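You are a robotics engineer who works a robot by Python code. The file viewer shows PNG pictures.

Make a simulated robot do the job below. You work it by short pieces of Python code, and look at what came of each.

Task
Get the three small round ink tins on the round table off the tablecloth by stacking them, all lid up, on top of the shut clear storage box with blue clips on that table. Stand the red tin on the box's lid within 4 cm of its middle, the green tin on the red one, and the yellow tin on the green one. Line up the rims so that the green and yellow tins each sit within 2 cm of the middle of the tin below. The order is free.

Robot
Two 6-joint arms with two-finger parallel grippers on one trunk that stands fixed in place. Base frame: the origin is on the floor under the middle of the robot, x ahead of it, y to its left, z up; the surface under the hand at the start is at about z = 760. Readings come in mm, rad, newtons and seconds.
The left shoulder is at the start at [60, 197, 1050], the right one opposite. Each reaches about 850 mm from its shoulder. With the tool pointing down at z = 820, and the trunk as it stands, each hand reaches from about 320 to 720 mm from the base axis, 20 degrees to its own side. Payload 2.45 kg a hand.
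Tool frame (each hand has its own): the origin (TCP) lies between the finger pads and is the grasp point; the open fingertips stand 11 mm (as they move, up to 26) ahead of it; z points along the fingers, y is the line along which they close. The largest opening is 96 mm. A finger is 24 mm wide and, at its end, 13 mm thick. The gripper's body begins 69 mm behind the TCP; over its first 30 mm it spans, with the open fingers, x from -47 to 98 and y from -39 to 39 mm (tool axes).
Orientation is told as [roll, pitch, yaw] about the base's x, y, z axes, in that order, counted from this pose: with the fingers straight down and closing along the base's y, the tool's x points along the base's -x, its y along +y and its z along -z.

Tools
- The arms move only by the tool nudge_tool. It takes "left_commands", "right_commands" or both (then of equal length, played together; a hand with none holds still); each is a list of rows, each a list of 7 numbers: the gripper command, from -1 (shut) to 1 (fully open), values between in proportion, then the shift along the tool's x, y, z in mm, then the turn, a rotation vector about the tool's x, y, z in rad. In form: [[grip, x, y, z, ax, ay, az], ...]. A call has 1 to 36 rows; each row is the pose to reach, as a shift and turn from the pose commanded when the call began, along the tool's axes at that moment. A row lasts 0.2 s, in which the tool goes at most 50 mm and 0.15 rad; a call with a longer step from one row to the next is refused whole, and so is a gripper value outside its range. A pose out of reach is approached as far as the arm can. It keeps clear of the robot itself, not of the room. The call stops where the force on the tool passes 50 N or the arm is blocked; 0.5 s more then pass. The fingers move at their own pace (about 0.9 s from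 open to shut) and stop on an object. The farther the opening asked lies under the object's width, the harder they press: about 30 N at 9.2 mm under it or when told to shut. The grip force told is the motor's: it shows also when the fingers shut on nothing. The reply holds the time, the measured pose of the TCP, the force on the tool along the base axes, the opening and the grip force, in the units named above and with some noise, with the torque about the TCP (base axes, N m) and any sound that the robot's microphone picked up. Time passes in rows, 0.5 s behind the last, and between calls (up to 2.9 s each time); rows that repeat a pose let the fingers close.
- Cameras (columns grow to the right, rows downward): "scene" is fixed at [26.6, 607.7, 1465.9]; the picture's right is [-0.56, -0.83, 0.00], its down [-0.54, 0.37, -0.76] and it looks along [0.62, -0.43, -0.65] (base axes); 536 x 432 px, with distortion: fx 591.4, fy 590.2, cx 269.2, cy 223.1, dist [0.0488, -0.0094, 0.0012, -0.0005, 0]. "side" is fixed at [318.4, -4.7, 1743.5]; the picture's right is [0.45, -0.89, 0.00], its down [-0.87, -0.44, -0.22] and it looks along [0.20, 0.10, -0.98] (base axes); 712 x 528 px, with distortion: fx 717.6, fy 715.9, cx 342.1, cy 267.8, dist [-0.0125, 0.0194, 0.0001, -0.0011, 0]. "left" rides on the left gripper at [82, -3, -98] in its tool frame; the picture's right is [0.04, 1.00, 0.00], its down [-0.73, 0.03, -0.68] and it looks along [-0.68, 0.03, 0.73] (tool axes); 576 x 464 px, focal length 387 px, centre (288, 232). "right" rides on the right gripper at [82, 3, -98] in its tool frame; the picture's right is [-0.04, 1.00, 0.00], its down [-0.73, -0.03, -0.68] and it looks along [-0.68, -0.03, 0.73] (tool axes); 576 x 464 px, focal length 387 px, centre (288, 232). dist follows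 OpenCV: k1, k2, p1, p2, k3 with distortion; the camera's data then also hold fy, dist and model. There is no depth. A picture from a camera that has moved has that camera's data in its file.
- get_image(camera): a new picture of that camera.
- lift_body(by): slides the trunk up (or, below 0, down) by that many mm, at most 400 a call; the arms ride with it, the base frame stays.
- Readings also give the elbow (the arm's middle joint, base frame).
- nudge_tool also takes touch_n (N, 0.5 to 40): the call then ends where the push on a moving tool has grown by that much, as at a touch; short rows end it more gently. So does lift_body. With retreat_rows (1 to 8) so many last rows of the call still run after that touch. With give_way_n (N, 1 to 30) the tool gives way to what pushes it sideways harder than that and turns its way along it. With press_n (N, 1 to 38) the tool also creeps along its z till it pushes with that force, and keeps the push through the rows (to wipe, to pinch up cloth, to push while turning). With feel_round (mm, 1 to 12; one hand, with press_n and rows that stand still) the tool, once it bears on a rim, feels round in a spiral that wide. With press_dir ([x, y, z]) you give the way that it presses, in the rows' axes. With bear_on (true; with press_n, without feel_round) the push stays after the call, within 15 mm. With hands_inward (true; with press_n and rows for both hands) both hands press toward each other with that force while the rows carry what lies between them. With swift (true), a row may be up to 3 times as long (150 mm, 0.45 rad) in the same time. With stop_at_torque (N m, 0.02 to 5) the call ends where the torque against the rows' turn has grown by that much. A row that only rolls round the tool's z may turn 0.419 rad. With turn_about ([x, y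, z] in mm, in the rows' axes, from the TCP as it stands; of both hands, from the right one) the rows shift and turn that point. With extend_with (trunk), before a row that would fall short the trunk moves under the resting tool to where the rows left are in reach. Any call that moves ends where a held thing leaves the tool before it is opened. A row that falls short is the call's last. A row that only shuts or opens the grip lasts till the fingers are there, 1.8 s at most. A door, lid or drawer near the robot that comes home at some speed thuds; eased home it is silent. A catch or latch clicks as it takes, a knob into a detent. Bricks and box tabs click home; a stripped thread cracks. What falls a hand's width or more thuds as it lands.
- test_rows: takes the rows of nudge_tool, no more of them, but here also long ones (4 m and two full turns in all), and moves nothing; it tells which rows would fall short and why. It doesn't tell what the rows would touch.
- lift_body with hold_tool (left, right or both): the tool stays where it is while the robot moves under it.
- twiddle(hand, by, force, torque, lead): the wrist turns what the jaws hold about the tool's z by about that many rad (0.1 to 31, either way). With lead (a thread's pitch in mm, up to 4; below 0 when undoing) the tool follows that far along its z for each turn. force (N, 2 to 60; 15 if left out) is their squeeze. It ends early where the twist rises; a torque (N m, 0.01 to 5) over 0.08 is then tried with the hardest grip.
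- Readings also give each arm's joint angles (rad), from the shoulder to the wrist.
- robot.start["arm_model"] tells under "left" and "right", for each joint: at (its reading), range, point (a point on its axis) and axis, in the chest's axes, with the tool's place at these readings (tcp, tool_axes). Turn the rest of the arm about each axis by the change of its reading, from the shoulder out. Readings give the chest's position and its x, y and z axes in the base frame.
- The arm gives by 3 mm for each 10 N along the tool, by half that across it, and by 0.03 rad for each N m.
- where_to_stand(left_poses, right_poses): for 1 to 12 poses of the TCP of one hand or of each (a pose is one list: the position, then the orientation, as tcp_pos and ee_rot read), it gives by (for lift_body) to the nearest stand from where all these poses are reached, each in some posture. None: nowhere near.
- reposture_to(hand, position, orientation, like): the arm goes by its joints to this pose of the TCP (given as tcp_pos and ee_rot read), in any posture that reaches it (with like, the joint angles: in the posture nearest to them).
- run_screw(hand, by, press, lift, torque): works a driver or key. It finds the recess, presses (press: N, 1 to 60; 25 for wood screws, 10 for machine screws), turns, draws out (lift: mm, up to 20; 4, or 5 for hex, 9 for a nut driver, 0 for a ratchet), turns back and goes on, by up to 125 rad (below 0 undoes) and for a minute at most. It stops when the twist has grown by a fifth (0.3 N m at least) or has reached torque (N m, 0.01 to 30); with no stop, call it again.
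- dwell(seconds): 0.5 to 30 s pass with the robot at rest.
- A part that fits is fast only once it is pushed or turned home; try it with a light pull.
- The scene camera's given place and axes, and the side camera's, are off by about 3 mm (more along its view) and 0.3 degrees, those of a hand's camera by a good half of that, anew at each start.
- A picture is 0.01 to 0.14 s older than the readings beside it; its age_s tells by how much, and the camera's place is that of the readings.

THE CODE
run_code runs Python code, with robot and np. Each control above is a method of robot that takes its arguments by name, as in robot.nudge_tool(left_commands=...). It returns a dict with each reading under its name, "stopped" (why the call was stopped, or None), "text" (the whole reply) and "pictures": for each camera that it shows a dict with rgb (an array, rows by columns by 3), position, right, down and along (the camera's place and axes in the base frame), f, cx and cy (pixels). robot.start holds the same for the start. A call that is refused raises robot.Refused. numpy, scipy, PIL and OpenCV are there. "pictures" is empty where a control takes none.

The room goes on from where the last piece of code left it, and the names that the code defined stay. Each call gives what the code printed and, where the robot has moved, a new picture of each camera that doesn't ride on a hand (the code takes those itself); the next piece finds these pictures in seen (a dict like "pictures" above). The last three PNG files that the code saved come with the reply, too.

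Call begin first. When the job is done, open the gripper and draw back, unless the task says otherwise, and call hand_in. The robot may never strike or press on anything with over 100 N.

Request:
begin()

```text
The code runs in /workdir/runs/start0.
time: 0.0
left_tcp_pos: [557.1, 242.2, 1074.2]
left_ee_rot: [-0.003, 0.0, -0.001]
left_contact_force: [0.9, 0.2, 0.6]
left_torque: [0.01, -0.02, -0.03]
left_width: 96.0
left_finger_force: 0.1
left_joint angles: [-0.08, 0.557, 0.0, 1.211, -0.351, 1.408, 0.143]
left_elbow: [267.3, 273.7, 1305.3]
right_tcp_pos: [599.0, -148.2, 1051.6]
right_ee_rot: [0.001, 0.002, 0.0]
right_contact_force: [-0.9, -0.2, 0.4]
right_torque: [0.0, 0.02, 0.05]
right_width: 96.1
right_finger_force: 0.0
right_joint angles: [-0.222, 0.78, 0.0, 0.997, -0.344, 1.449, 0.278]
right_elbow: [312.8, -216.7, 1269.9]
trunk travel left (down, up): [-525.0, 65.0]
chest position: [5.2, -0.4, 1054.4]
chest axes: [[1.0, 0.0, -0.0041], [0.0, 1.0, -0.0001], [0.0041, 0.0001, 1.0]]
at 0 s; pictures: scene, side
```

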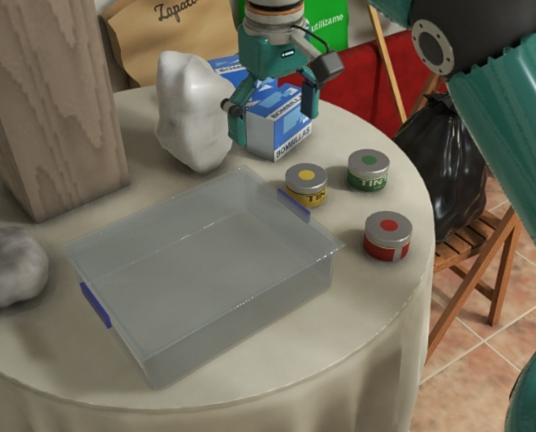

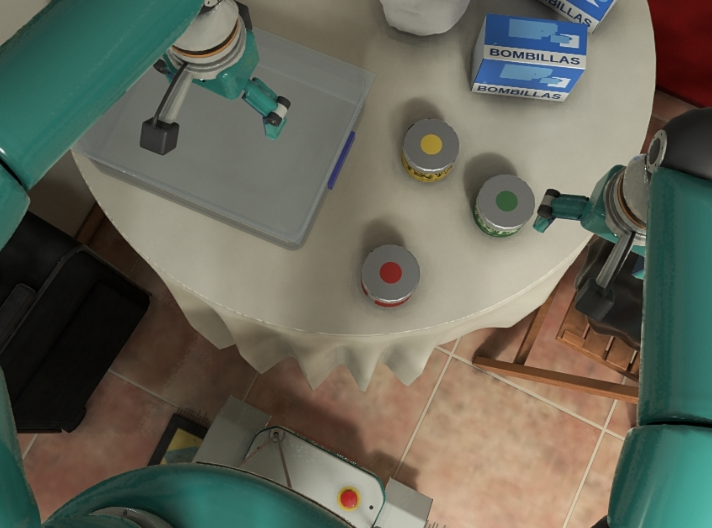

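```python
import numpy as np, cv2
from PIL import Image
print(robot.start.keys())
print(robot.start['arm_model'])
P0 = robot.start['pictures']
for k,v in P0.items():
    print(k, {a:b for a,b in v.items() if a!='rgb'})
pl = robot.get_image(camera='left'); pr = robot.get_image(camera='right')
print(pl['text'])
for k,v in {**pl['pictures'],**pr['pictures']}.items():
    print(k, {a:b for a,b in v.items() if a!='rgb'})
def save(im,name,s=1,crop=None):
    a = im['rgb'] if isinstance(im,dict) else im
    a=np.asarray(a)
    if crop: a=a[crop[1]:crop[3],crop[0]:crop[2]]
    a=cv2.resize(a,None,fx=s,fy=s,interpolation=cv2.INTER_CUBIC)
    Image.fromarray(a).save(name)
save(pl['pictures']['left'],'l.png',2); save(pr['pictures']['right'],'r.png',2)
save(P0['scene'],'s.png',2)
```

```text
dict_keys(['stopped', 'text', 'time', 'left_tcp_pos', 'left_ee_rot', 'left_contact_force', 'left_torque', 'left_width', 'left_finger_force', 'left_joint angles', 'left_elbow', 'right_tcp_pos', 'right_ee_rot', 'right_contact_force', 'right_torque', 'right_width', 'right_finger_force', 'right_joint angles', 'right_elbow', 'trunk travel left (down, up)', 'chest position', 'chest axes', 'pictures', 'arm_model'])
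{'left': {'at': [-0.08098, 0.55746, 0.0, 1.21039, -0.35116, 1.40883, 0.14224], 'range': [[-2.25147, 2.25147], [-1.46608, 2.05949], [0.0, 0.0], [0.03491, 2.56563], [-2.86234, 2.86234], [-2.00713, 2.00713], [-3.00197, 3.00197]], 'point': [[56.4, 142.9, -153.6], [55.7, 197.1, -5.0], [108.4, 222.3, 76.7], [261.3, 272.3, 250.8], [357.3, 270.8, 269.8], [547.0, 243.3, 240.1], [547.6, 243.1, 170.1]], 'axis': [[-0.0038, 0.3428, 0.9394], [0.0822, 0.9363, -0.3413], [0.0, 0.0, 0.0], [0.0822, 0.9363, -0.3413], [-0.9781, 0.1416, 0.1529], [0.1431, 0.9897, -0.0015], [-0.0083, 0.0028, 1.0]], 'slides': [False, False, False, False, False, False, False], 'tcp': [548.9, 242.7, 18.6], 'tool_axes': [[-1.0, 0.0013, -0.0083], [0.0013, 1.0, -0.0027], [0.0083, -0.0028, -1.0]]}, 'right': {'at': [-0.22166, 0.77999, 0.0, 0.99711, -0.34366, 1.44932, 0.27751], 'range': [[-2.25147, 2.25147], [-1.46608, 2.05949], [0.0, 0.0], [0.03491, 2.56563], [-2.86234, 2.86234], [-2.00713, 2.00713], [-3.00197, 3.00197]], 'point': [[56.4, -143.1, -153.6], [55.7, -197.3, -5.1], [124.4, -207.2, 67.6], [309.2, -216.6, 215.8], [403.3, -202.1, 238.5], [588.6, -149.3, 216.3], [589.0, -149.3, 146.3]], 'axis': [[0.0038, 0.343, -0.9393], [-0.2212, 0.9164, 0.3337], [0.0, 0.0, 0.0], [-0.2212, 0.9164, 0.3337], [0.9553, 0.2724, -0.1148], [-0.2743, 0.9616, -0.0011], [0.0066, 0.0008, -1.0]], 'slides': [False, False, False, False, False, False, False], 'tcp': [590.0, -149.1, -5.3], 'tool_axes': [[-1.0, -0.0003, -0.0066], [-0.0003, 1.0, 0.0007], [0.0066, 0.0008, -1.0]]}}
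scene {'position': array([  26.6,  607.7, 1465.9]), 'right': array([-0.5629, -0.8265,  0.    ]), 'down': array([-0.5411,  0.3685, -0.756 ]), 'along': array([ 0.6248, -0.4255, -0.6546]), 'f': 591.4, 'cx': 269.2, 'cy': 223.1, 'fy': 590.2, 'dist': array([ 0.0488, -0.0094,  0.0012, -0.0005,  0.    ]), 'model': 'radial', 'age_s': 0.041}
right {'position': array([ 516.3, -147.3, 1149.6]), 'right': array([ 0.0389,  0.9992, -0.0015]), 'down': array([ 0.7352, -0.0276,  0.6773]), 'along': array([ 0.6767, -0.0275, -0.7357]), 'f': 387.3, 'cx': 288.0, 'cy': 232.0, 'age_s': 0.033}
left {'position': array([ 476. ,  240.4, 1173.5]), 'right': array([-0.0386,  0.9992, -0.0034]), 'down': array([0.7341, 0.0307, 0.6784]), 'along': array([ 0.678 ,  0.0238, -0.7348]), 'f': 387.3, 'cx': 288.0, 'cy': 232.0, 'age_s': 0.026}
side {'position': array([ 318.4,   -4.7, 1743.5]), 'right': array([ 0.4487, -0.8937,  0.    ]), 'down': array([-0.872 , -0.4378, -0.2188]), 'along': array([ 0.1956,  0.0982, -0.9758]), 'f': 717.6, 'cx': 342.1, 'cy': 267.8, 'fy': 715.9, 'dist': array([-0.0125,  0.0194,  0.0001, -0.0011,  0.    ]), 'model': 'radial', 'age_s': 0.051}
taken
left {'position': array([ 476. ,  240.4, 1173.5]), 'right': array([-0.0386,  0.9992, -0.0034]), 'down': array([0.7341, 0.0307, 0.6784]), 'along': array([ 0.678 ,  0.0238, -0.7348]), 'f': 387.3, 'cx': 288.0, 'cy': 232.0, 'age_s': 0.026}
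right {'position': array([ 516.3, -147.3, 1149.6]), 'right': array([ 0.0389,  0.9992, -0.0015]), 'down': array([ 0.7352, -0.0276,  0.6773]), 'along': array([ 0.6767, -0.0275, -0.7357]), 'f': 387.3, 'cx': 288.0, 'cy': 232.0, 'age_s': 0.033}
at 0 s; pictures: l.png, r.png, s.png
```

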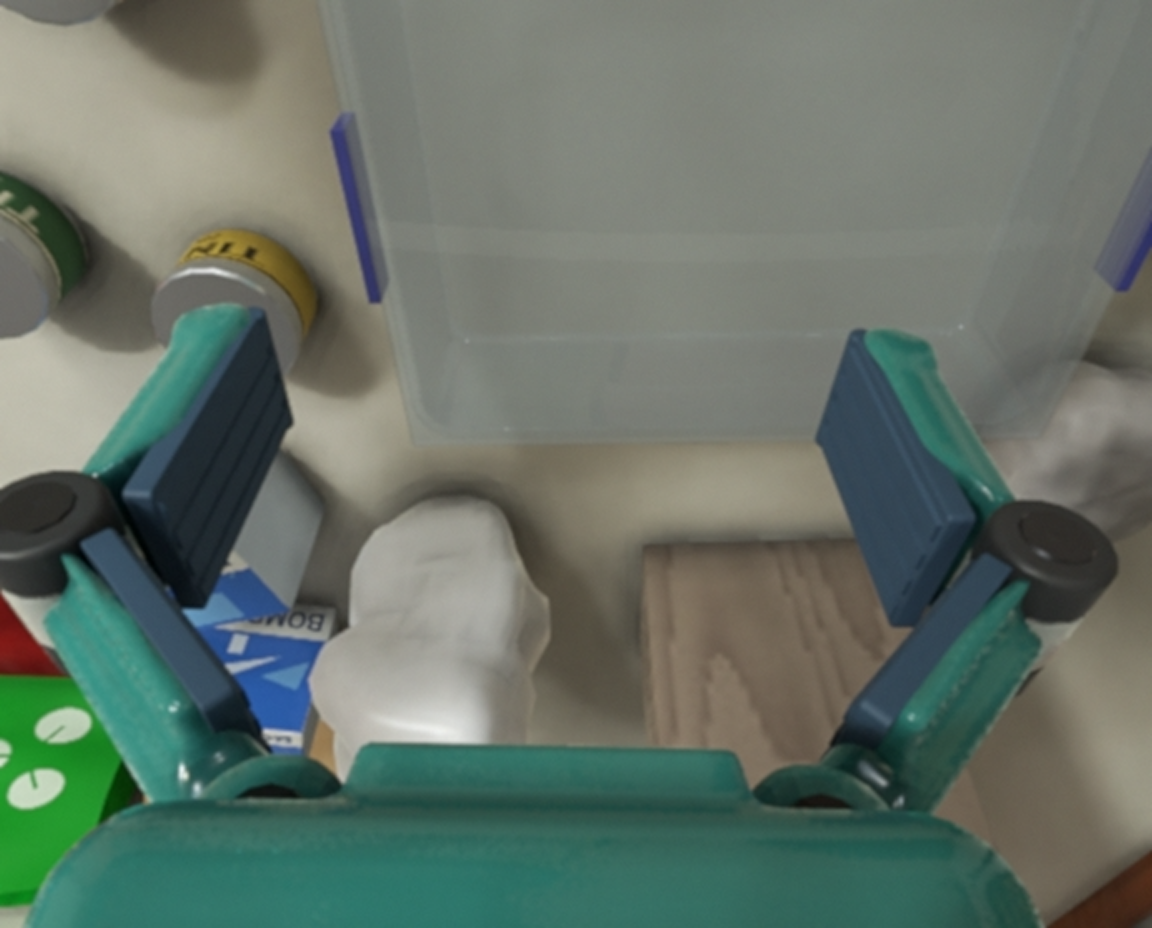

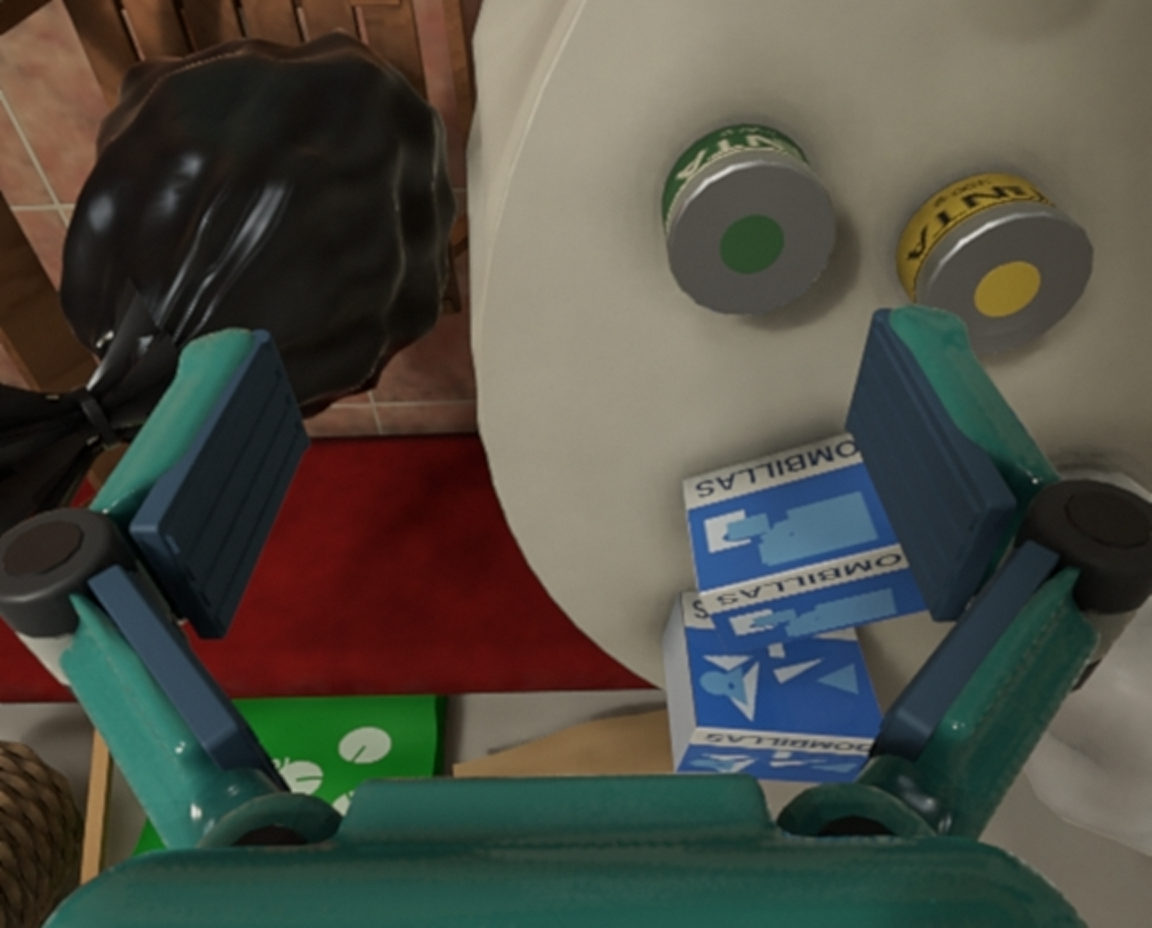

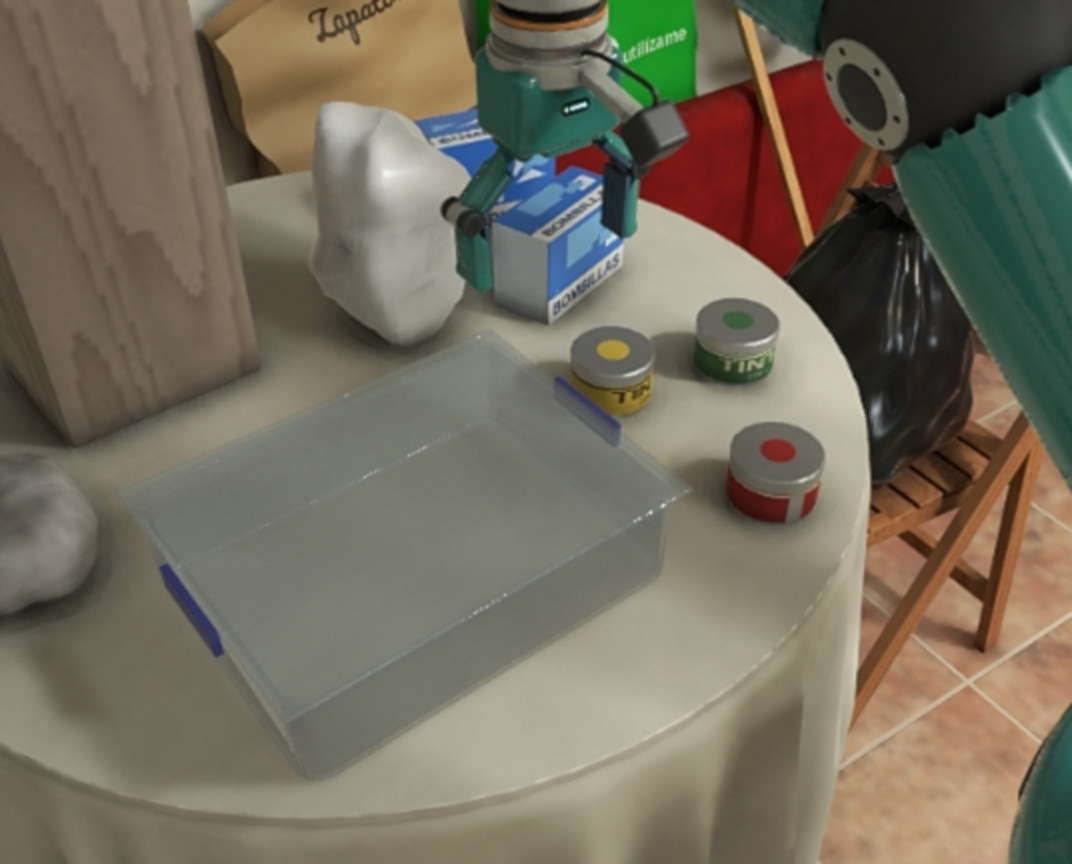

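```python
from scipy.spatial.transform import Rotation as Rot
def Kd(c):
    return np.array([[c['f'],0,c['cx']],[0,c.get('fy',c['f']),c['cy']],[0,0,1.]]), np.array(c.get('dist',np.zeros(5)),float)
def axes(c): return np.array([c['right'],c['down'],c['along']],float)
def ray(c,uv):
    K,d=Kd(c)
    p=cv2.undistortPoints(np.array([[uv]],float),K,d)[0,0]
    v=axes(c).T@np.array([p[0],p[1],1]); return np.array(c['position'],float), v/np.linalg.norm(v)
def proj(c,X):
    X=np.atleast_2d(X).astype(float); K,d=Kd(c)
    pc=(X-np.array(c['position']))@axes(c).T
    return cv2.projectPoints(pc,np.zeros(3),np.zeros(3),K,d)[0][:,0]
def onz(c,uv,z):
    o,v=ray(c,uv); return o+v*(z-o[2])/v[2]
def tri(obs):
    A=np.zeros((3,3));b=np.zeros(3)
    for c,uv in obs:
        o,v=ray(c,uv); M=np.eye(3)-np.outer(v,v); A+=M;b+=M@o
    X=np.linalg.solve(A,b)
    return X,[np.round(proj(c,X)[0]-uv,1) for c,uv in obs]
def blob(c,uv,r=14,tol=28):
    im=cv2.GaussianBlur(np.asarray(c['rgb']).astype(np.float32),(0,0),0.6)
    u,v=int(round(uv[0])),int(round(uv[1]))
    ch=lambda a:np.stack([a[...,0]-a[...,1],a[...,1]-a[...,2]],-1)
    C=ch(im); ref=C[v-1:v+2,u-1:u+2].reshape(-1,2).mean(0)
    m=(np.linalg.norm(C-ref,axis=-1)<0.5*np.linalg.norm(ref)).astype(np.uint8)
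    n,l=cv2.connectedComponents(m); ys,xs=np.nonzero(l==l[v,u])
    return np.array([xs.mean(),ys.mean()]),len(xs)
S,D,R_,L_=P0['scene'],P0['side'],pr['pictures']['right'],pl['pictures']['left']
g={'red':[(S,(389,225)),(D,(390,272))],'green':[(S,(369,160)),(D,(506,201)),(R_,(376,122))],'yellow':[(S,(306,175)),(D,(431,144)),(R_,(503,144))]}
T={}
for k,o in g.items():
    ob=[]
    for c,uv in o:
        b,n=blob(c,uv); ob.append((c,b)); print(k,b,n)
    T[k],e=tri(ob); print(k,T[k],e)
save(D,'d.png',4,(50,0,390,270)); save(S,'s.png',4,(40,140,370,410)); save(D,'d2.png',5,(340,90,560,330))
```

```text
red [388.77707006 224.77707006] 157
red [390.472      272.35466667] 375
red [525.98536288  28.40508773 822.51276744] [array([-0., -0.]), array([0., 0.])]
green [368.84761905 159.65714286] 105
green [506.29476584 200.79614325] 363
green [375.36114911 121.59233926] 731
green [686.48266468 -71.17359885 819.95774523] [array([0.3, 0.9]), array([2.3, 0.6]), array([3.2, 1.2])]
yellow [306.1        174.49166667] 120
yellow [430.9260355  143.82248521] 338
yellow [503.07761194 144.0761194 ] 670
yellow [716.24711493  54.99900825 818.10563958] [array([0.3, 1.4]), array([2.1, 0.3]), array([3. , 1.8])]
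at 0 s; pictures: d.png, s.png, d2.png
```

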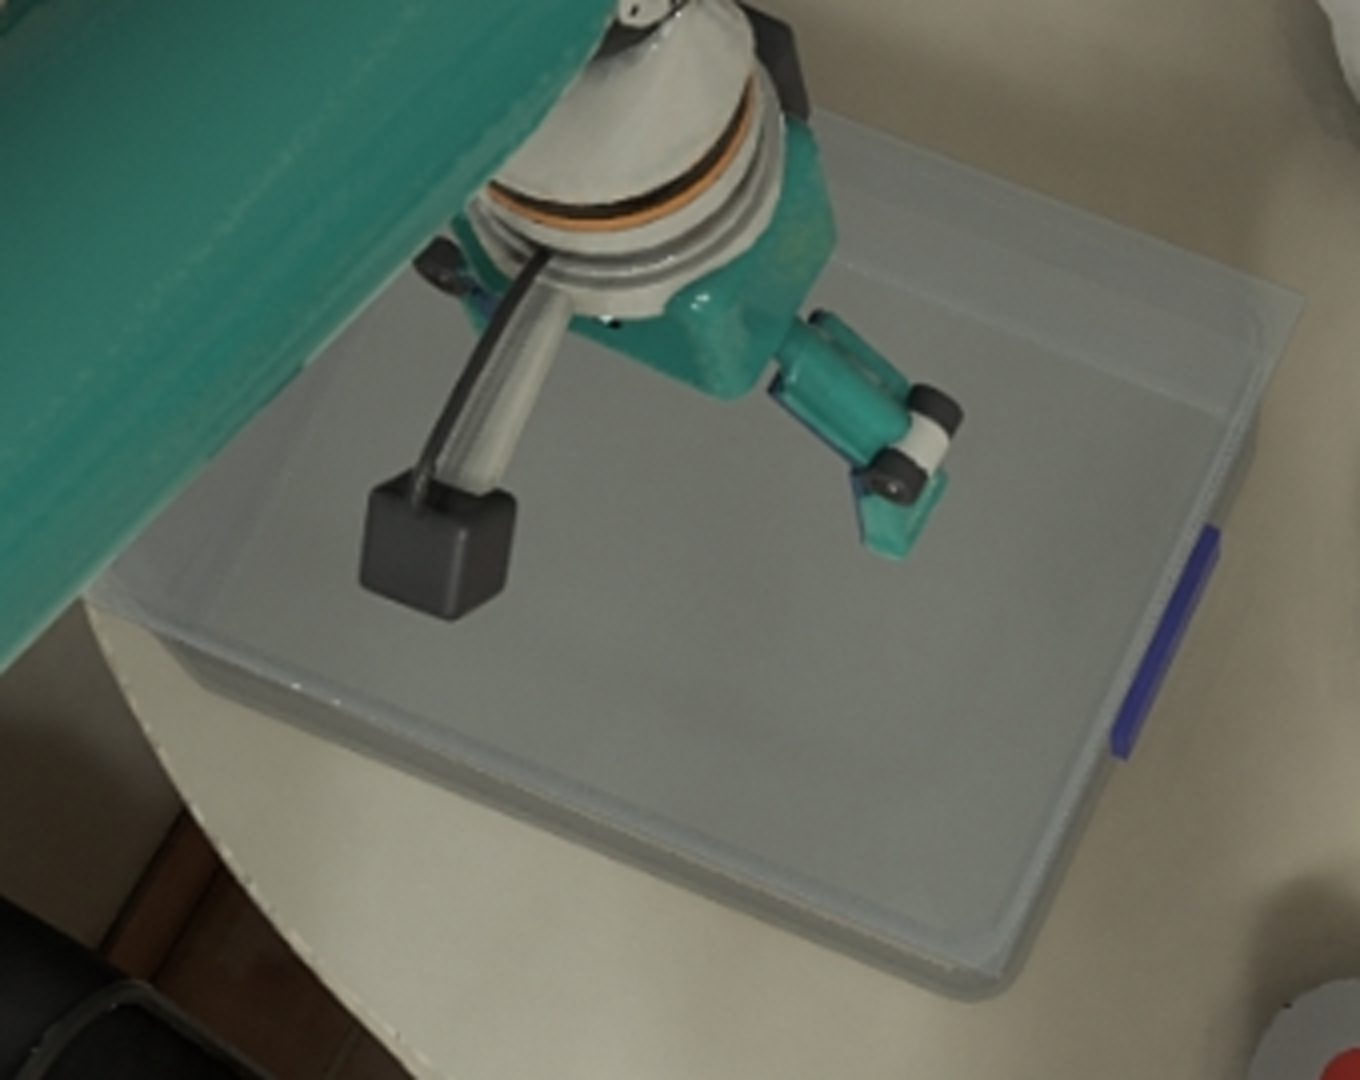

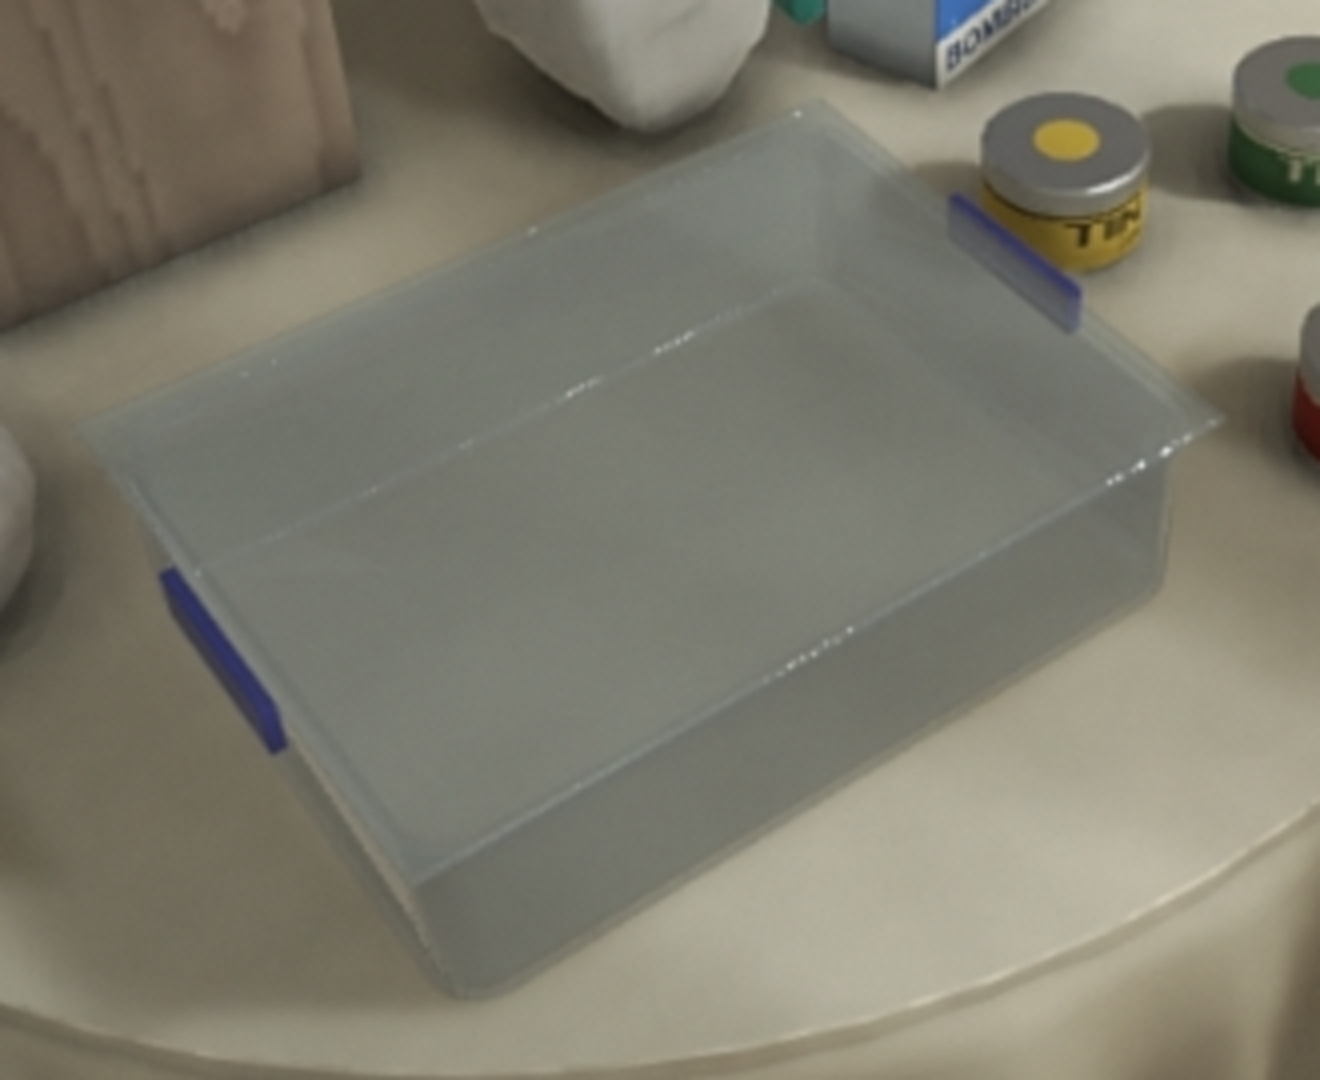

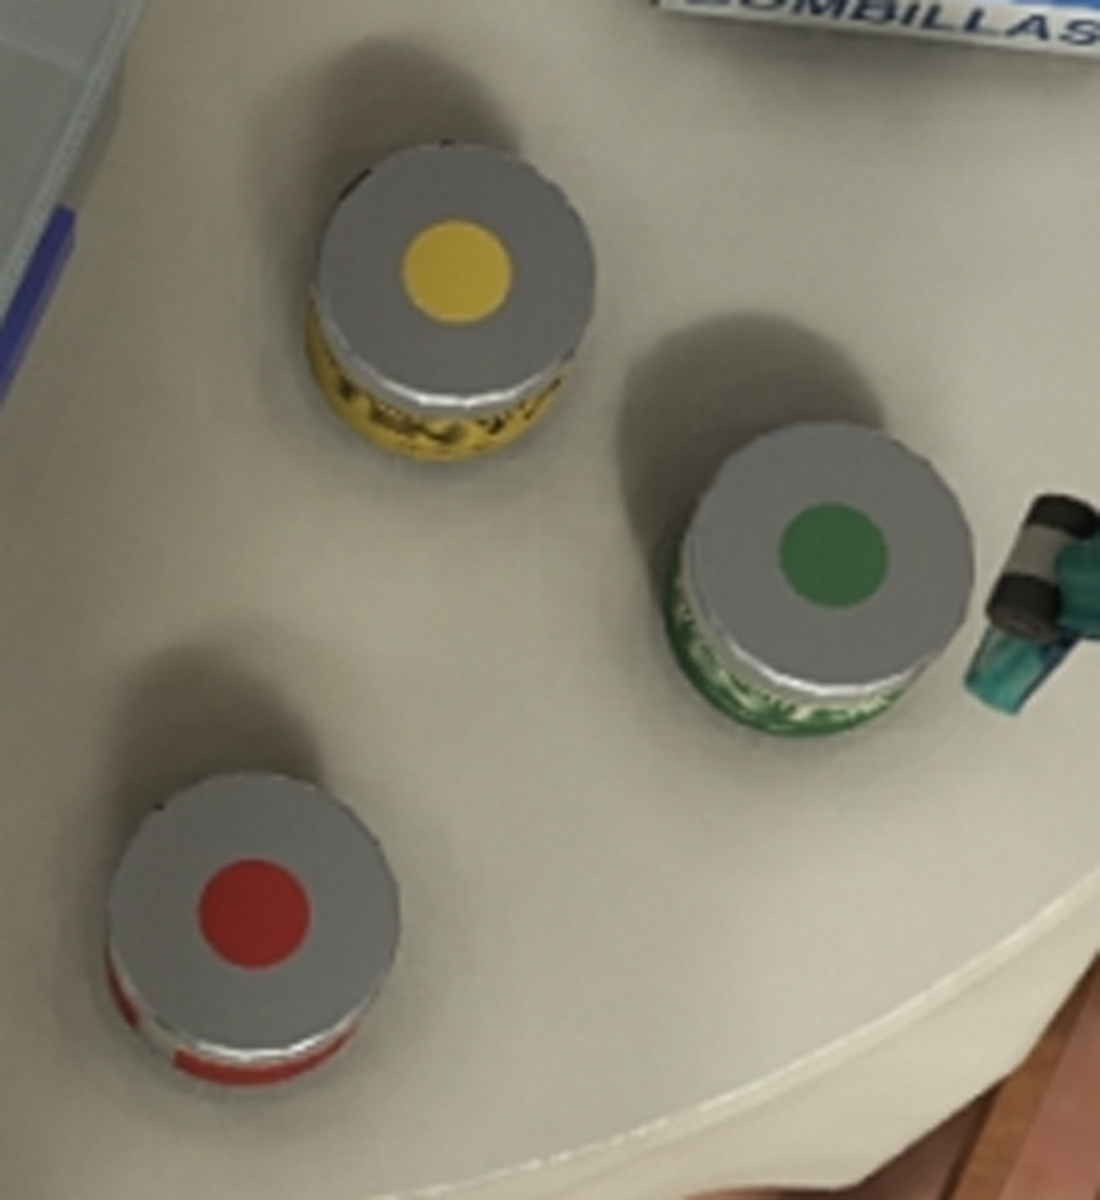

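```python
def cr(p,s,o): return np.array([(p[0]+.5)/s-.5+o[0],(p[1]+.5)/s-.5+o[1]])
s_=lambda p:cr(p,4,(40,140)); d_=lambda p:cr(p,4,(50,0)); h_=lambda p:cr(p,2,(0,0)); d2=lambda p:cr(p,5,(340,90))
A,e=tri([(S,s_((815,97))),(D,d_((1306,295))),(L_,h_((413,445)))]);print('far right',A,e)
B,e=tri([(S,s_((1224,420))),(D,d_((1003,977)))]);print('near right',B,e)
C,e=tri([(S,s_((415,885))),(D,d_((80,597)))]);print('near left',C,e)
E,e=tri([(S,s_((76,428))),(L_,h_((1040,437)))]);print('far left',E,e)
print((A+B+C+E)/4)
for z in (850,860,870):
    print(z,[np.round(onz(S,s_(p),z)) for p in [(815,97),(1224,420),(415,885),(76,428)]])
for k,(a,b) in {'red':((109,915),(401,915)),'green':((688,557),(974,557)),'yellow':((315,272),(597,272))}.items():
    print(k,np.linalg.norm(onz(D,d2(a),821)-onz(D,d2(b),821)), onz(D,(d2(a)+d2(b))/2,821))
for k in T:
    print(k, tri([(c,blob(c,uv)[0]) for c,uv in g[k][:2]]))
# overlay cylinders
def overlay(c,cyls,s,crop,name):
    a=np.asarray(c['rgb'])[crop[1]:crop[3],crop[0]:crop[2]]
    a=cv2.resize(a,None,fx=s,fy=s,interpolation=cv2.INTER_CUBIC)
    t=np.linspace(0,2*np.pi,40)
    for (x,y,z,r) in cyls:
        p=proj(c,np.c_[x+r*np.cos(t),y+r*np.sin(t),np.full(40,z)])
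        p=((p-crop[:2]+.5)*s-.5)
        for q in p: cv2.circle(a,(int(round(q[0])),int(round(q[1]))),1,(0,255,255),-1)
    Image.fromarray(a).save(name)
cy=[]
for k in T:
    X=tri([(c,blob(c,uv)[0]) for c,uv in g[k][:2]])[0]
    cy+=[(X[0],X[1],X[2],37.5),(X[0],X[1],765,37.)]
overlay(S,cy,7,(275,140,425,275),'s.png')
```

```text
far right [754.92265052 163.54130366 863.32279895] [array([1.4, 1.1]), array([-0.1, -0.4]), array([1.1, 2.3])]
near right [500.08204341 145.96097913 858.90984352] [array([0.2, 0.1]), array([-0. , -0.2])]
near left [482.82668736 483.58738304 849.20530027] [array([2.1, 1.2]), array([-0.6, -2.3])]
far left [741.26791663 501.61309689 854.63348909] [array([0.6, 0.8]), array([0.3, 1.3])]
[619.77482448 323.67569068 856.51785796]
850 [array([775., 154., 850.]), array([507., 139., 850.]), array([485., 485., 850.]), array([749., 501., 850.])]
860 [array([763., 161., 860.]), array([500., 147., 860.]), array([478., 487., 860.]), array([737., 503., 860.])]
870 [array([751., 169., 870.]), array([492., 154., 870.]), array([471., 489., 870.]), array([725., 504., 870.])]
red 76.8715530094241 [526.15314049  28.19257602 821.        ]
green 77.22580807247637 [684.92677905 -67.53820759 821.        ]
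yellow 77.43874884695845 [713.84025506  57.62721726 821.        ]
red (array([525.98536288,  28.40508773, 822.51276744]), [array([-0., -0.]), array([0., 0.])])
green (array([684.04739132, -67.70560413, 824.85491965]), [array([0., 0.]), array([-0. , -0.1])])
yellow (array([713.3739729 ,  57.67409324, 823.93615684]), [array([0.2, 0.1]), array([-0. , -0.4])])
at 0 s; pictures: s.png
```

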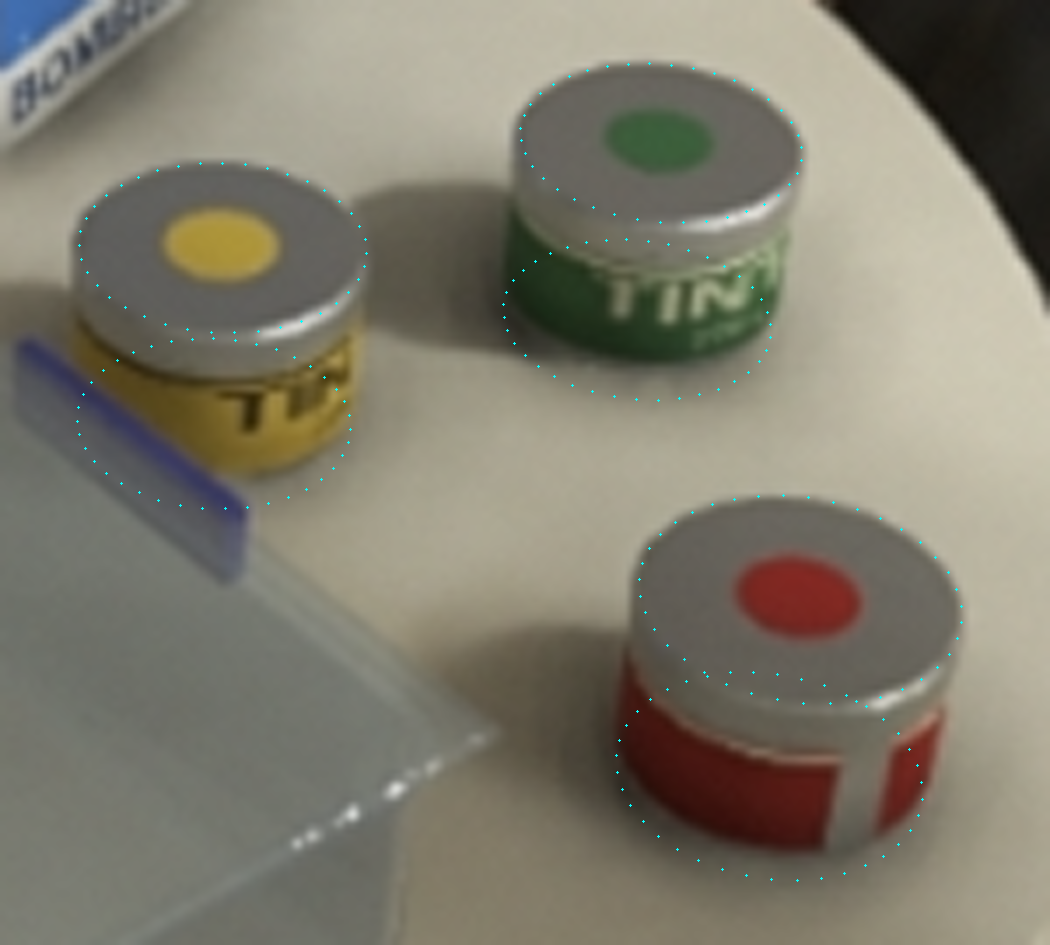

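```python
R0=np.diag([-1.,1,-1])
def RR(rpy): return Rot.from_euler('xyz',rpy).as_matrix()@R0
last=dict(robot.start)
def upd(r):
    global last
    last=r; return r
def pose(h): return np.array(last[h+'_tcp_pos'],float), RR(last[h+'_ee_rot'])
def rows_to(h,pos,rpy,grip,step=25,astep=0.08,hold=0,ease=True):
    p,R=pose(h)
    d=R.T@(np.array(pos,float)-p)
    w=Rot.from_matrix(R.T@RR(rpy)).as_rotvec() if rpy is not None else np.zeros(3)
    n=max(1,int(np.ceil(max(np.linalg.norm(d)/step,np.linalg.norm(w)/astep)*(1.5 if ease else 1))))
    n=min(n,36-hold)
    s=np.arange(1,n+1)/n
    if ease: s=3*s**2-2*s**3
    rows=[[float(grip),*(d*k),*(w*k)] for k in s]
    rows+= [rows[-1]]*hold
    return [[float(x) for x in r] for r in rows]
def show(h,r):
    print(h,'t',r['time'],'pos',r[h+'_tcp_pos'],'rot',r[h+'_ee_rot'],'F',r[h+'_contact_force'],'T',r[h+'_torque'],'w',r[h+'_width'],'ff',r[h+'_finger_force'],'stopped',r['stopped'])
    for l in r['text'].split('\n'):
        if 'sound' in l.lower() or 'short' in l.lower() or 'heard' in l.lower(): print('   !!',l)
def move(h,pos,rpy,grip,step=25,astep=0.08,hold=0,ease=True,**kw):
    r=upd(robot.nudge_tool(**{h+'_commands':rows_to(h,pos,rpy,grip,step,astep,hold,ease)},**kw)); show(h,r); return r
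def test(h,pos,rpy):
    return robot.test_rows(**{h+'_commands':[rows_to(h,pos,rpy,1)[-1]]})['text']
for name,p,yaw in [('red',(526,28,800),-0.35),('green',(685,-68,800),-0.4),('yellow',(714,57,800),-0.2),('greenup',(685,-68,900),-0.4),('box1',(620,324,885),0),('box3',(620,324,1020),0)]:
    for pitch in (0,-0.2,-0.3,-0.4):
        print(name,pitch,robot.where_to_stand(left_poses=[[*p,0,pitch,yaw]])['text'].replace('\n',' | ')[:200])
for uv in [(472,93),(565,101)]: print(onz(D,uv,770))
print(onz(S,(40,222),770),onz(S,(130,185),770))
```

```text
red 0 by: 0.0
red -0.2 by: 0.0
red -0.3 by: 0.0
red -0.4 by: 0.0
green 0 by: None
green -0.2 by: None
green -0.3 by: None
green -0.4 by: None
yellow 0 by: None
yellow -0.2 by: None
yellow -0.3 by: None
yellow -0.4 by: 0.0
greenup 0 by: None
greenup -0.2 by: None
greenup -0.3 by: None
greenup -0.4 by: None
box1 0 by: 0.0
box1 -0.2 by: 0.0
box1 -0.3 by: 0.0
box1 -0.4 by: 0.0
box3 0 by: None
box3 -0.2 by: 0.0
box3 -0.3 by: 0.0
box3 -0.4 by: 0.0
[835.8317177   40.84857693 770.        ]
[885.82199723 -86.73351516 770.        ]
[924.25854005 492.24993844 770.        ] [935.9809843  314.46845448 770.        ]
at 0 s; pictures: scene, side
```

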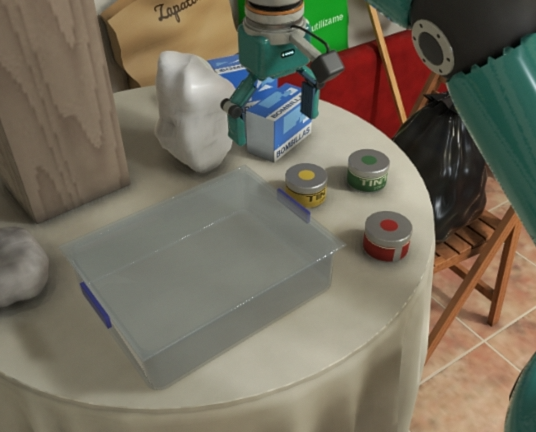

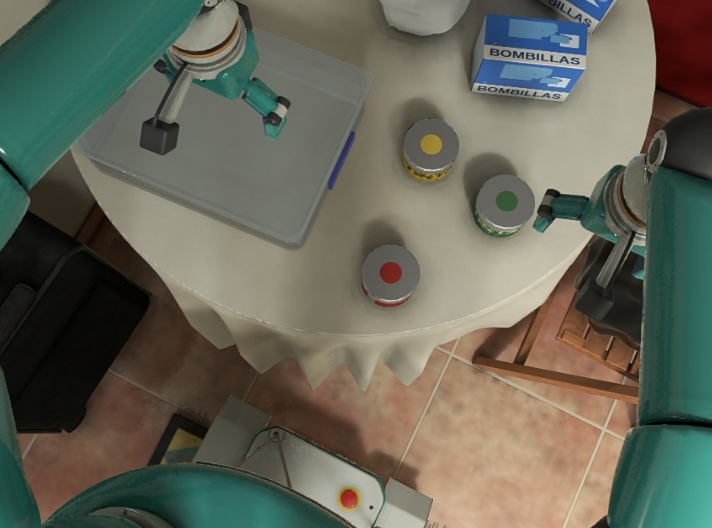

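```python
for name,p,yaw in [('green',(685,-68,800),-0.4),('yellow',(714,57,800),-0.2),('greenup',(670,-62,860),-0.4),('yellowup',(700,60,860),-0.2),('box1',(620,324,885),0.2),('box3',(620,324,1020),0.2)]:
    for pitch in (-0.4,-0.5,-0.6,-0.7):
        print('L',name,pitch,robot.where_to_stand(left_poses=[[*p,0,pitch,yaw]])['text'].replace('\n',' | ')[:200])
for name,p,yaw in [('green',(685,-68,800),0.2),('yellow',(714,57,800),0.37),('red',(526,28,800),0.4),('box1',(620,324,885),0.75)]:
    for pitch in (0,-0.2,-0.3,-0.4,-0.5,-0.6,-0.8):
        print('R',name,pitch,robot.where_to_stand(right_poses=[[*p,0,pitch,yaw]])['text'].replace('\n',' | ')[:200])
print(test('left',(685,-68,800),(0,-0.5,-0.4)))
print(test('left',(714,57,800),(0,-0.4,-0.2)))
```

```text
L green -0.4 by: None
L green -0.5 by: 0.0
L green -0.6 by: 0.0
L green -0.7 by: -100.0
L yellow -0.4 by: 0.0
L yellow -0.5 by: 0.0
L yellow -0.6 by: 0.0
L yellow -0.7 by: -100.0
L greenup -0.4 by: 0.0
L greenup -0.5 by: 0.0
L greenup -0.6 by: 0.0
L greenup -0.7 by: 0.0
L yellowup -0.4 by: 0.0
L yellowup -0.5 by: 0.0
L yellowup -0.6 by: 0.0
L yellowup -0.7 by: 0.0
L box1 -0.4 by: 0.0
L box1 -0.5 by: 0.0
L box1 -0.6 by: 0.0
L box1 -0.7 by: 0.0
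L box3 -0.4 by: 0.0
L box3 -0.5 by: 0.0
L box3 -0.6 by: 0.0
L box3 -0.7 by: 0.0
R green 0 by: None
R green -0.2 by: None
R green -0.3 by: 0.0
R green -0.4 by: 0.0
R green -0.5 by: 0.0
R green -0.6 by: 0.0
R green -0.8 by: 0.0
R yellow 0 by: None
R yellow -0.2 by: None
R yellow -0.3 by: None
R yellow -0.4 by: None
R yellow -0.5 by: None
R yellow -0.6 by: 0.0
R yellow -0.8 by: -100.0
R red 0 by: 0.0
R red -0.2 by: 0.0
R red -0.3 by: 0.0
R red -0.4 by: 0.0
R red -0.5 by: 0.0
R red -0.6 by: 0.0
R red -0.8 by: 0.0
R box1 0 by: None
R box1 -0.2 by: None
R box1 -0.3 by: None
R box1 -0.4 by: None
R box1 -0.5 by: None
R box1 -0.6 by: None
R box1 -0.8 by: None
every row is in reach
every row is in reach
at 0 s; pictures: scene, side
```

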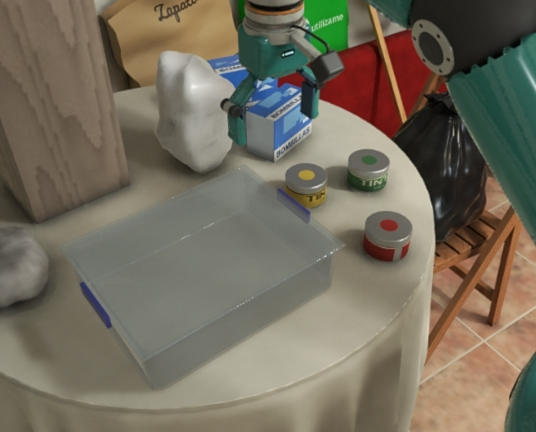

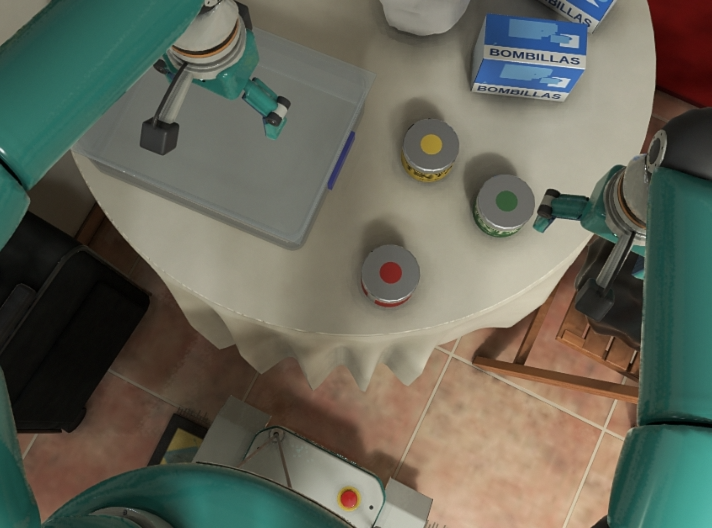

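```python
print(test('right',(490,-300,1070),(0,0,-0.15)))
print(test('left',(510,33,920),(0,-0.2,-0.3)))
move('right',(490,-300,1070),(0,0,-0.15),1)
move('left',(520,60,1000),(0,-0.2,-0.3),1,hold=1)
def cam(n): return robot.get_image(camera=n)['pictures'][n]
c1=cam('left'); save(c1,'l1.png',2)
move('left',(522,30,900),(0,-0.2,-0.3),1,hold=1)
c2=cam('left'); save(c2,'l2.png',2)
print(proj(c1,T['red']),proj(c2,T['red']))
```

```text
every row is in reach
every row is in reach
right t 3.4 pos [489.9, -301.1, 1066.6] rot [0.005, 0.004, -0.144] F [0.8, -0.2, -0.9] T [0.01, 0.01, 0.01] w 96.1 ff 0.1 stopped None
left t 7.3 pos [517.5, 60.7, 1000.2] rot [-0.003, -0.199, -0.296] F [-0.2, -0.5, -1.1] T [0.0, -0.03, -0.03] w 96.0 ff 0.1 stopped None
left t 9.2 pos [524.7, 31.3, 899.9] rot [0.0, -0.204, -0.303] F [0.3, 0.2, 0.6] T [-0.02, 0.02, -0.03] w 96.0 ff 0.0 stopped None
[[243.05479196   5.72706411]] [[283.21670307  78.33575126]]
at 9 s; pictures: scene, side, l1.png, l2.png
```

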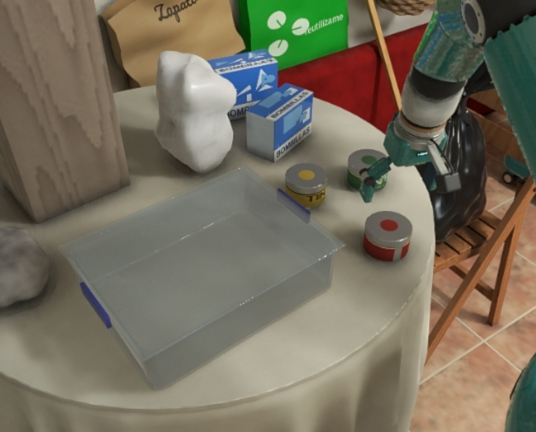

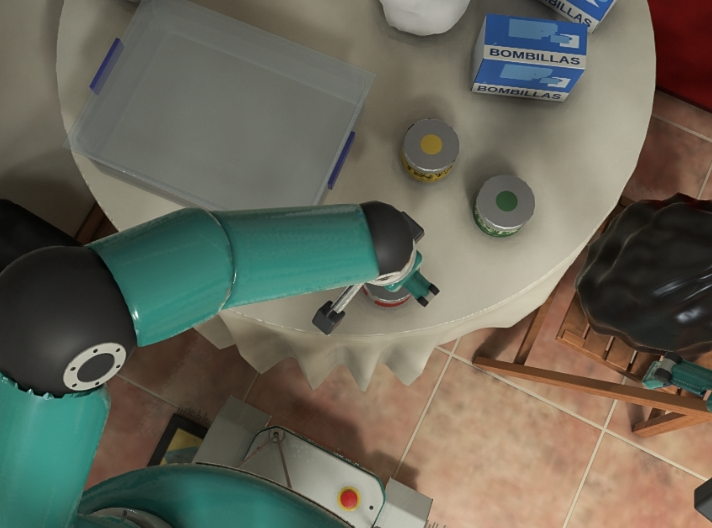

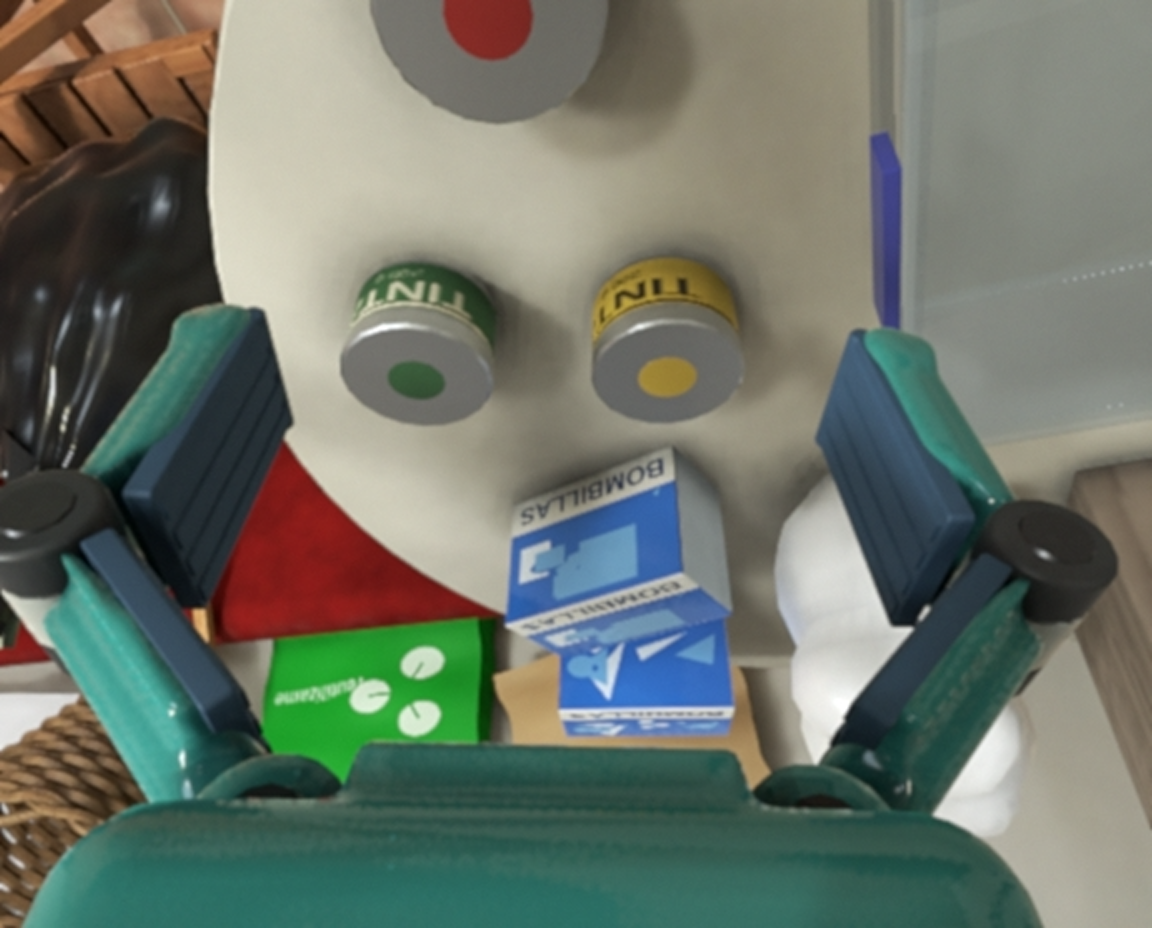

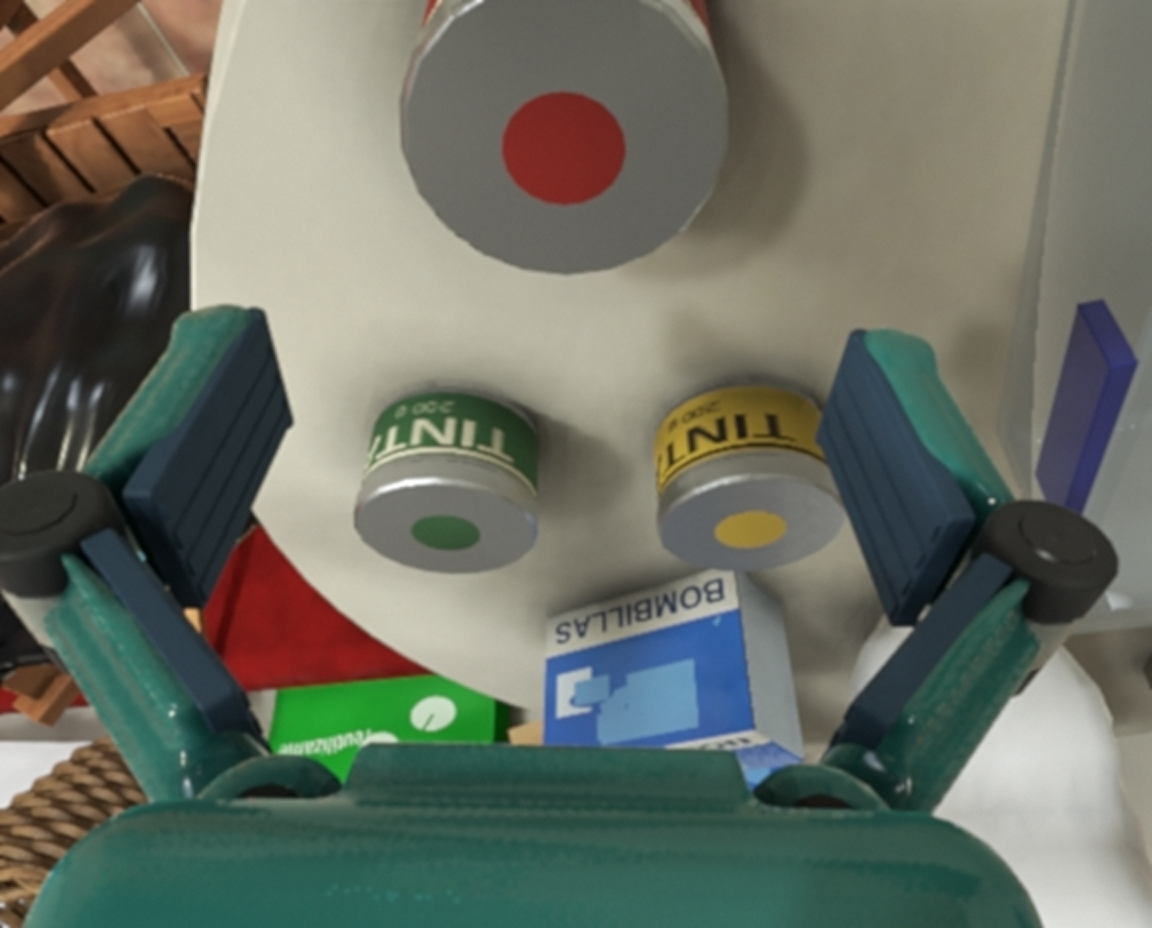

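```python
D2=seen['side']
obs={'red':[(c2,(282,74))],'green':[(c1,(208,190)),(c2,(222,266))],'yellow':[(c1,(333,188)),(c2,(375,264))]}
for k in obs:
    ob=[(c,blob(c,uv)[0]) for c,uv in obs[k]]
    fx=[(c,blob(c,uv)[0]) for c,uv in g[k][:2]]
    print(k,tri(ob+fx))
    if len(ob)>1: print('  hand only',tri(ob))
    for z in (818,822): print('   ',z,[np.round(onz(c,uv,z),1) for c,uv in ob])
for z in (818,822): print(np.linalg.norm(onz(c2,h_((401,115)),z)-onz(c2,h_((728,115)),z)))
save(D2,'d.png',4,(50,0,390,270))
cy=[]
for k in ('green','yellow'):
    X=tri([(c,blob(c,uv)[0]) for c,uv in obs[k]+g[k][:2]])[0]
    cy+=[(X[0],X[1],X[2],38),(X[0],X[1],X[2]-48,37.5)]
overlay(c2,cy,5,(160,170,440,300),'s.png')
```

```text
red (array([525.62457724,  28.12269466, 821.66348098]), [array([1.3, 2.9]), array([0.2, 0.4]), array([0. , 0.5])])
    818 [array([526.3,  27.3, 818. ])]
    822 [array([523.9,  28. , 822. ])]
green (array([685.75864127, -69.25452303, 817.98066791]), [array([-0.2,  1.6]), array([0. , 3.8]), array([-0.4,  2.3]), array([0.4, 0.9])])
  hand only (array([690.21294624, -71.98787614, 811.35576412]), [array([0., 0.]), array([-0.,  0.])])
    818 [array([683.6, -68.1, 818. ]), array([679.9, -66.8, 818. ])]
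    822 [array([679.7, -65.7, 822. ]), array([673.7, -63.7, 822. ])]
yellow (array([715.80348557,  55.27493585, 816.79824832]), [array([0.9, 1.3]), array([1.8, 3.2]), array([0.3, 2.2]), array([1.7, 0.9])])
  hand only (array([719.60361776,  54.09185543, 811.38391169]), [array([ 0., -0.]), array([-0.,  0.])])
    818 [array([712.4,  54.9, 818. ]), array([708.2,  54.3, 818. ])]
    822 [array([708. ,  55.4, 822. ]), array([701.2,  54.4, 822. ])]
72.00214655158176
70.22101738518518
at 9 s; pictures: d.png, s.png
```

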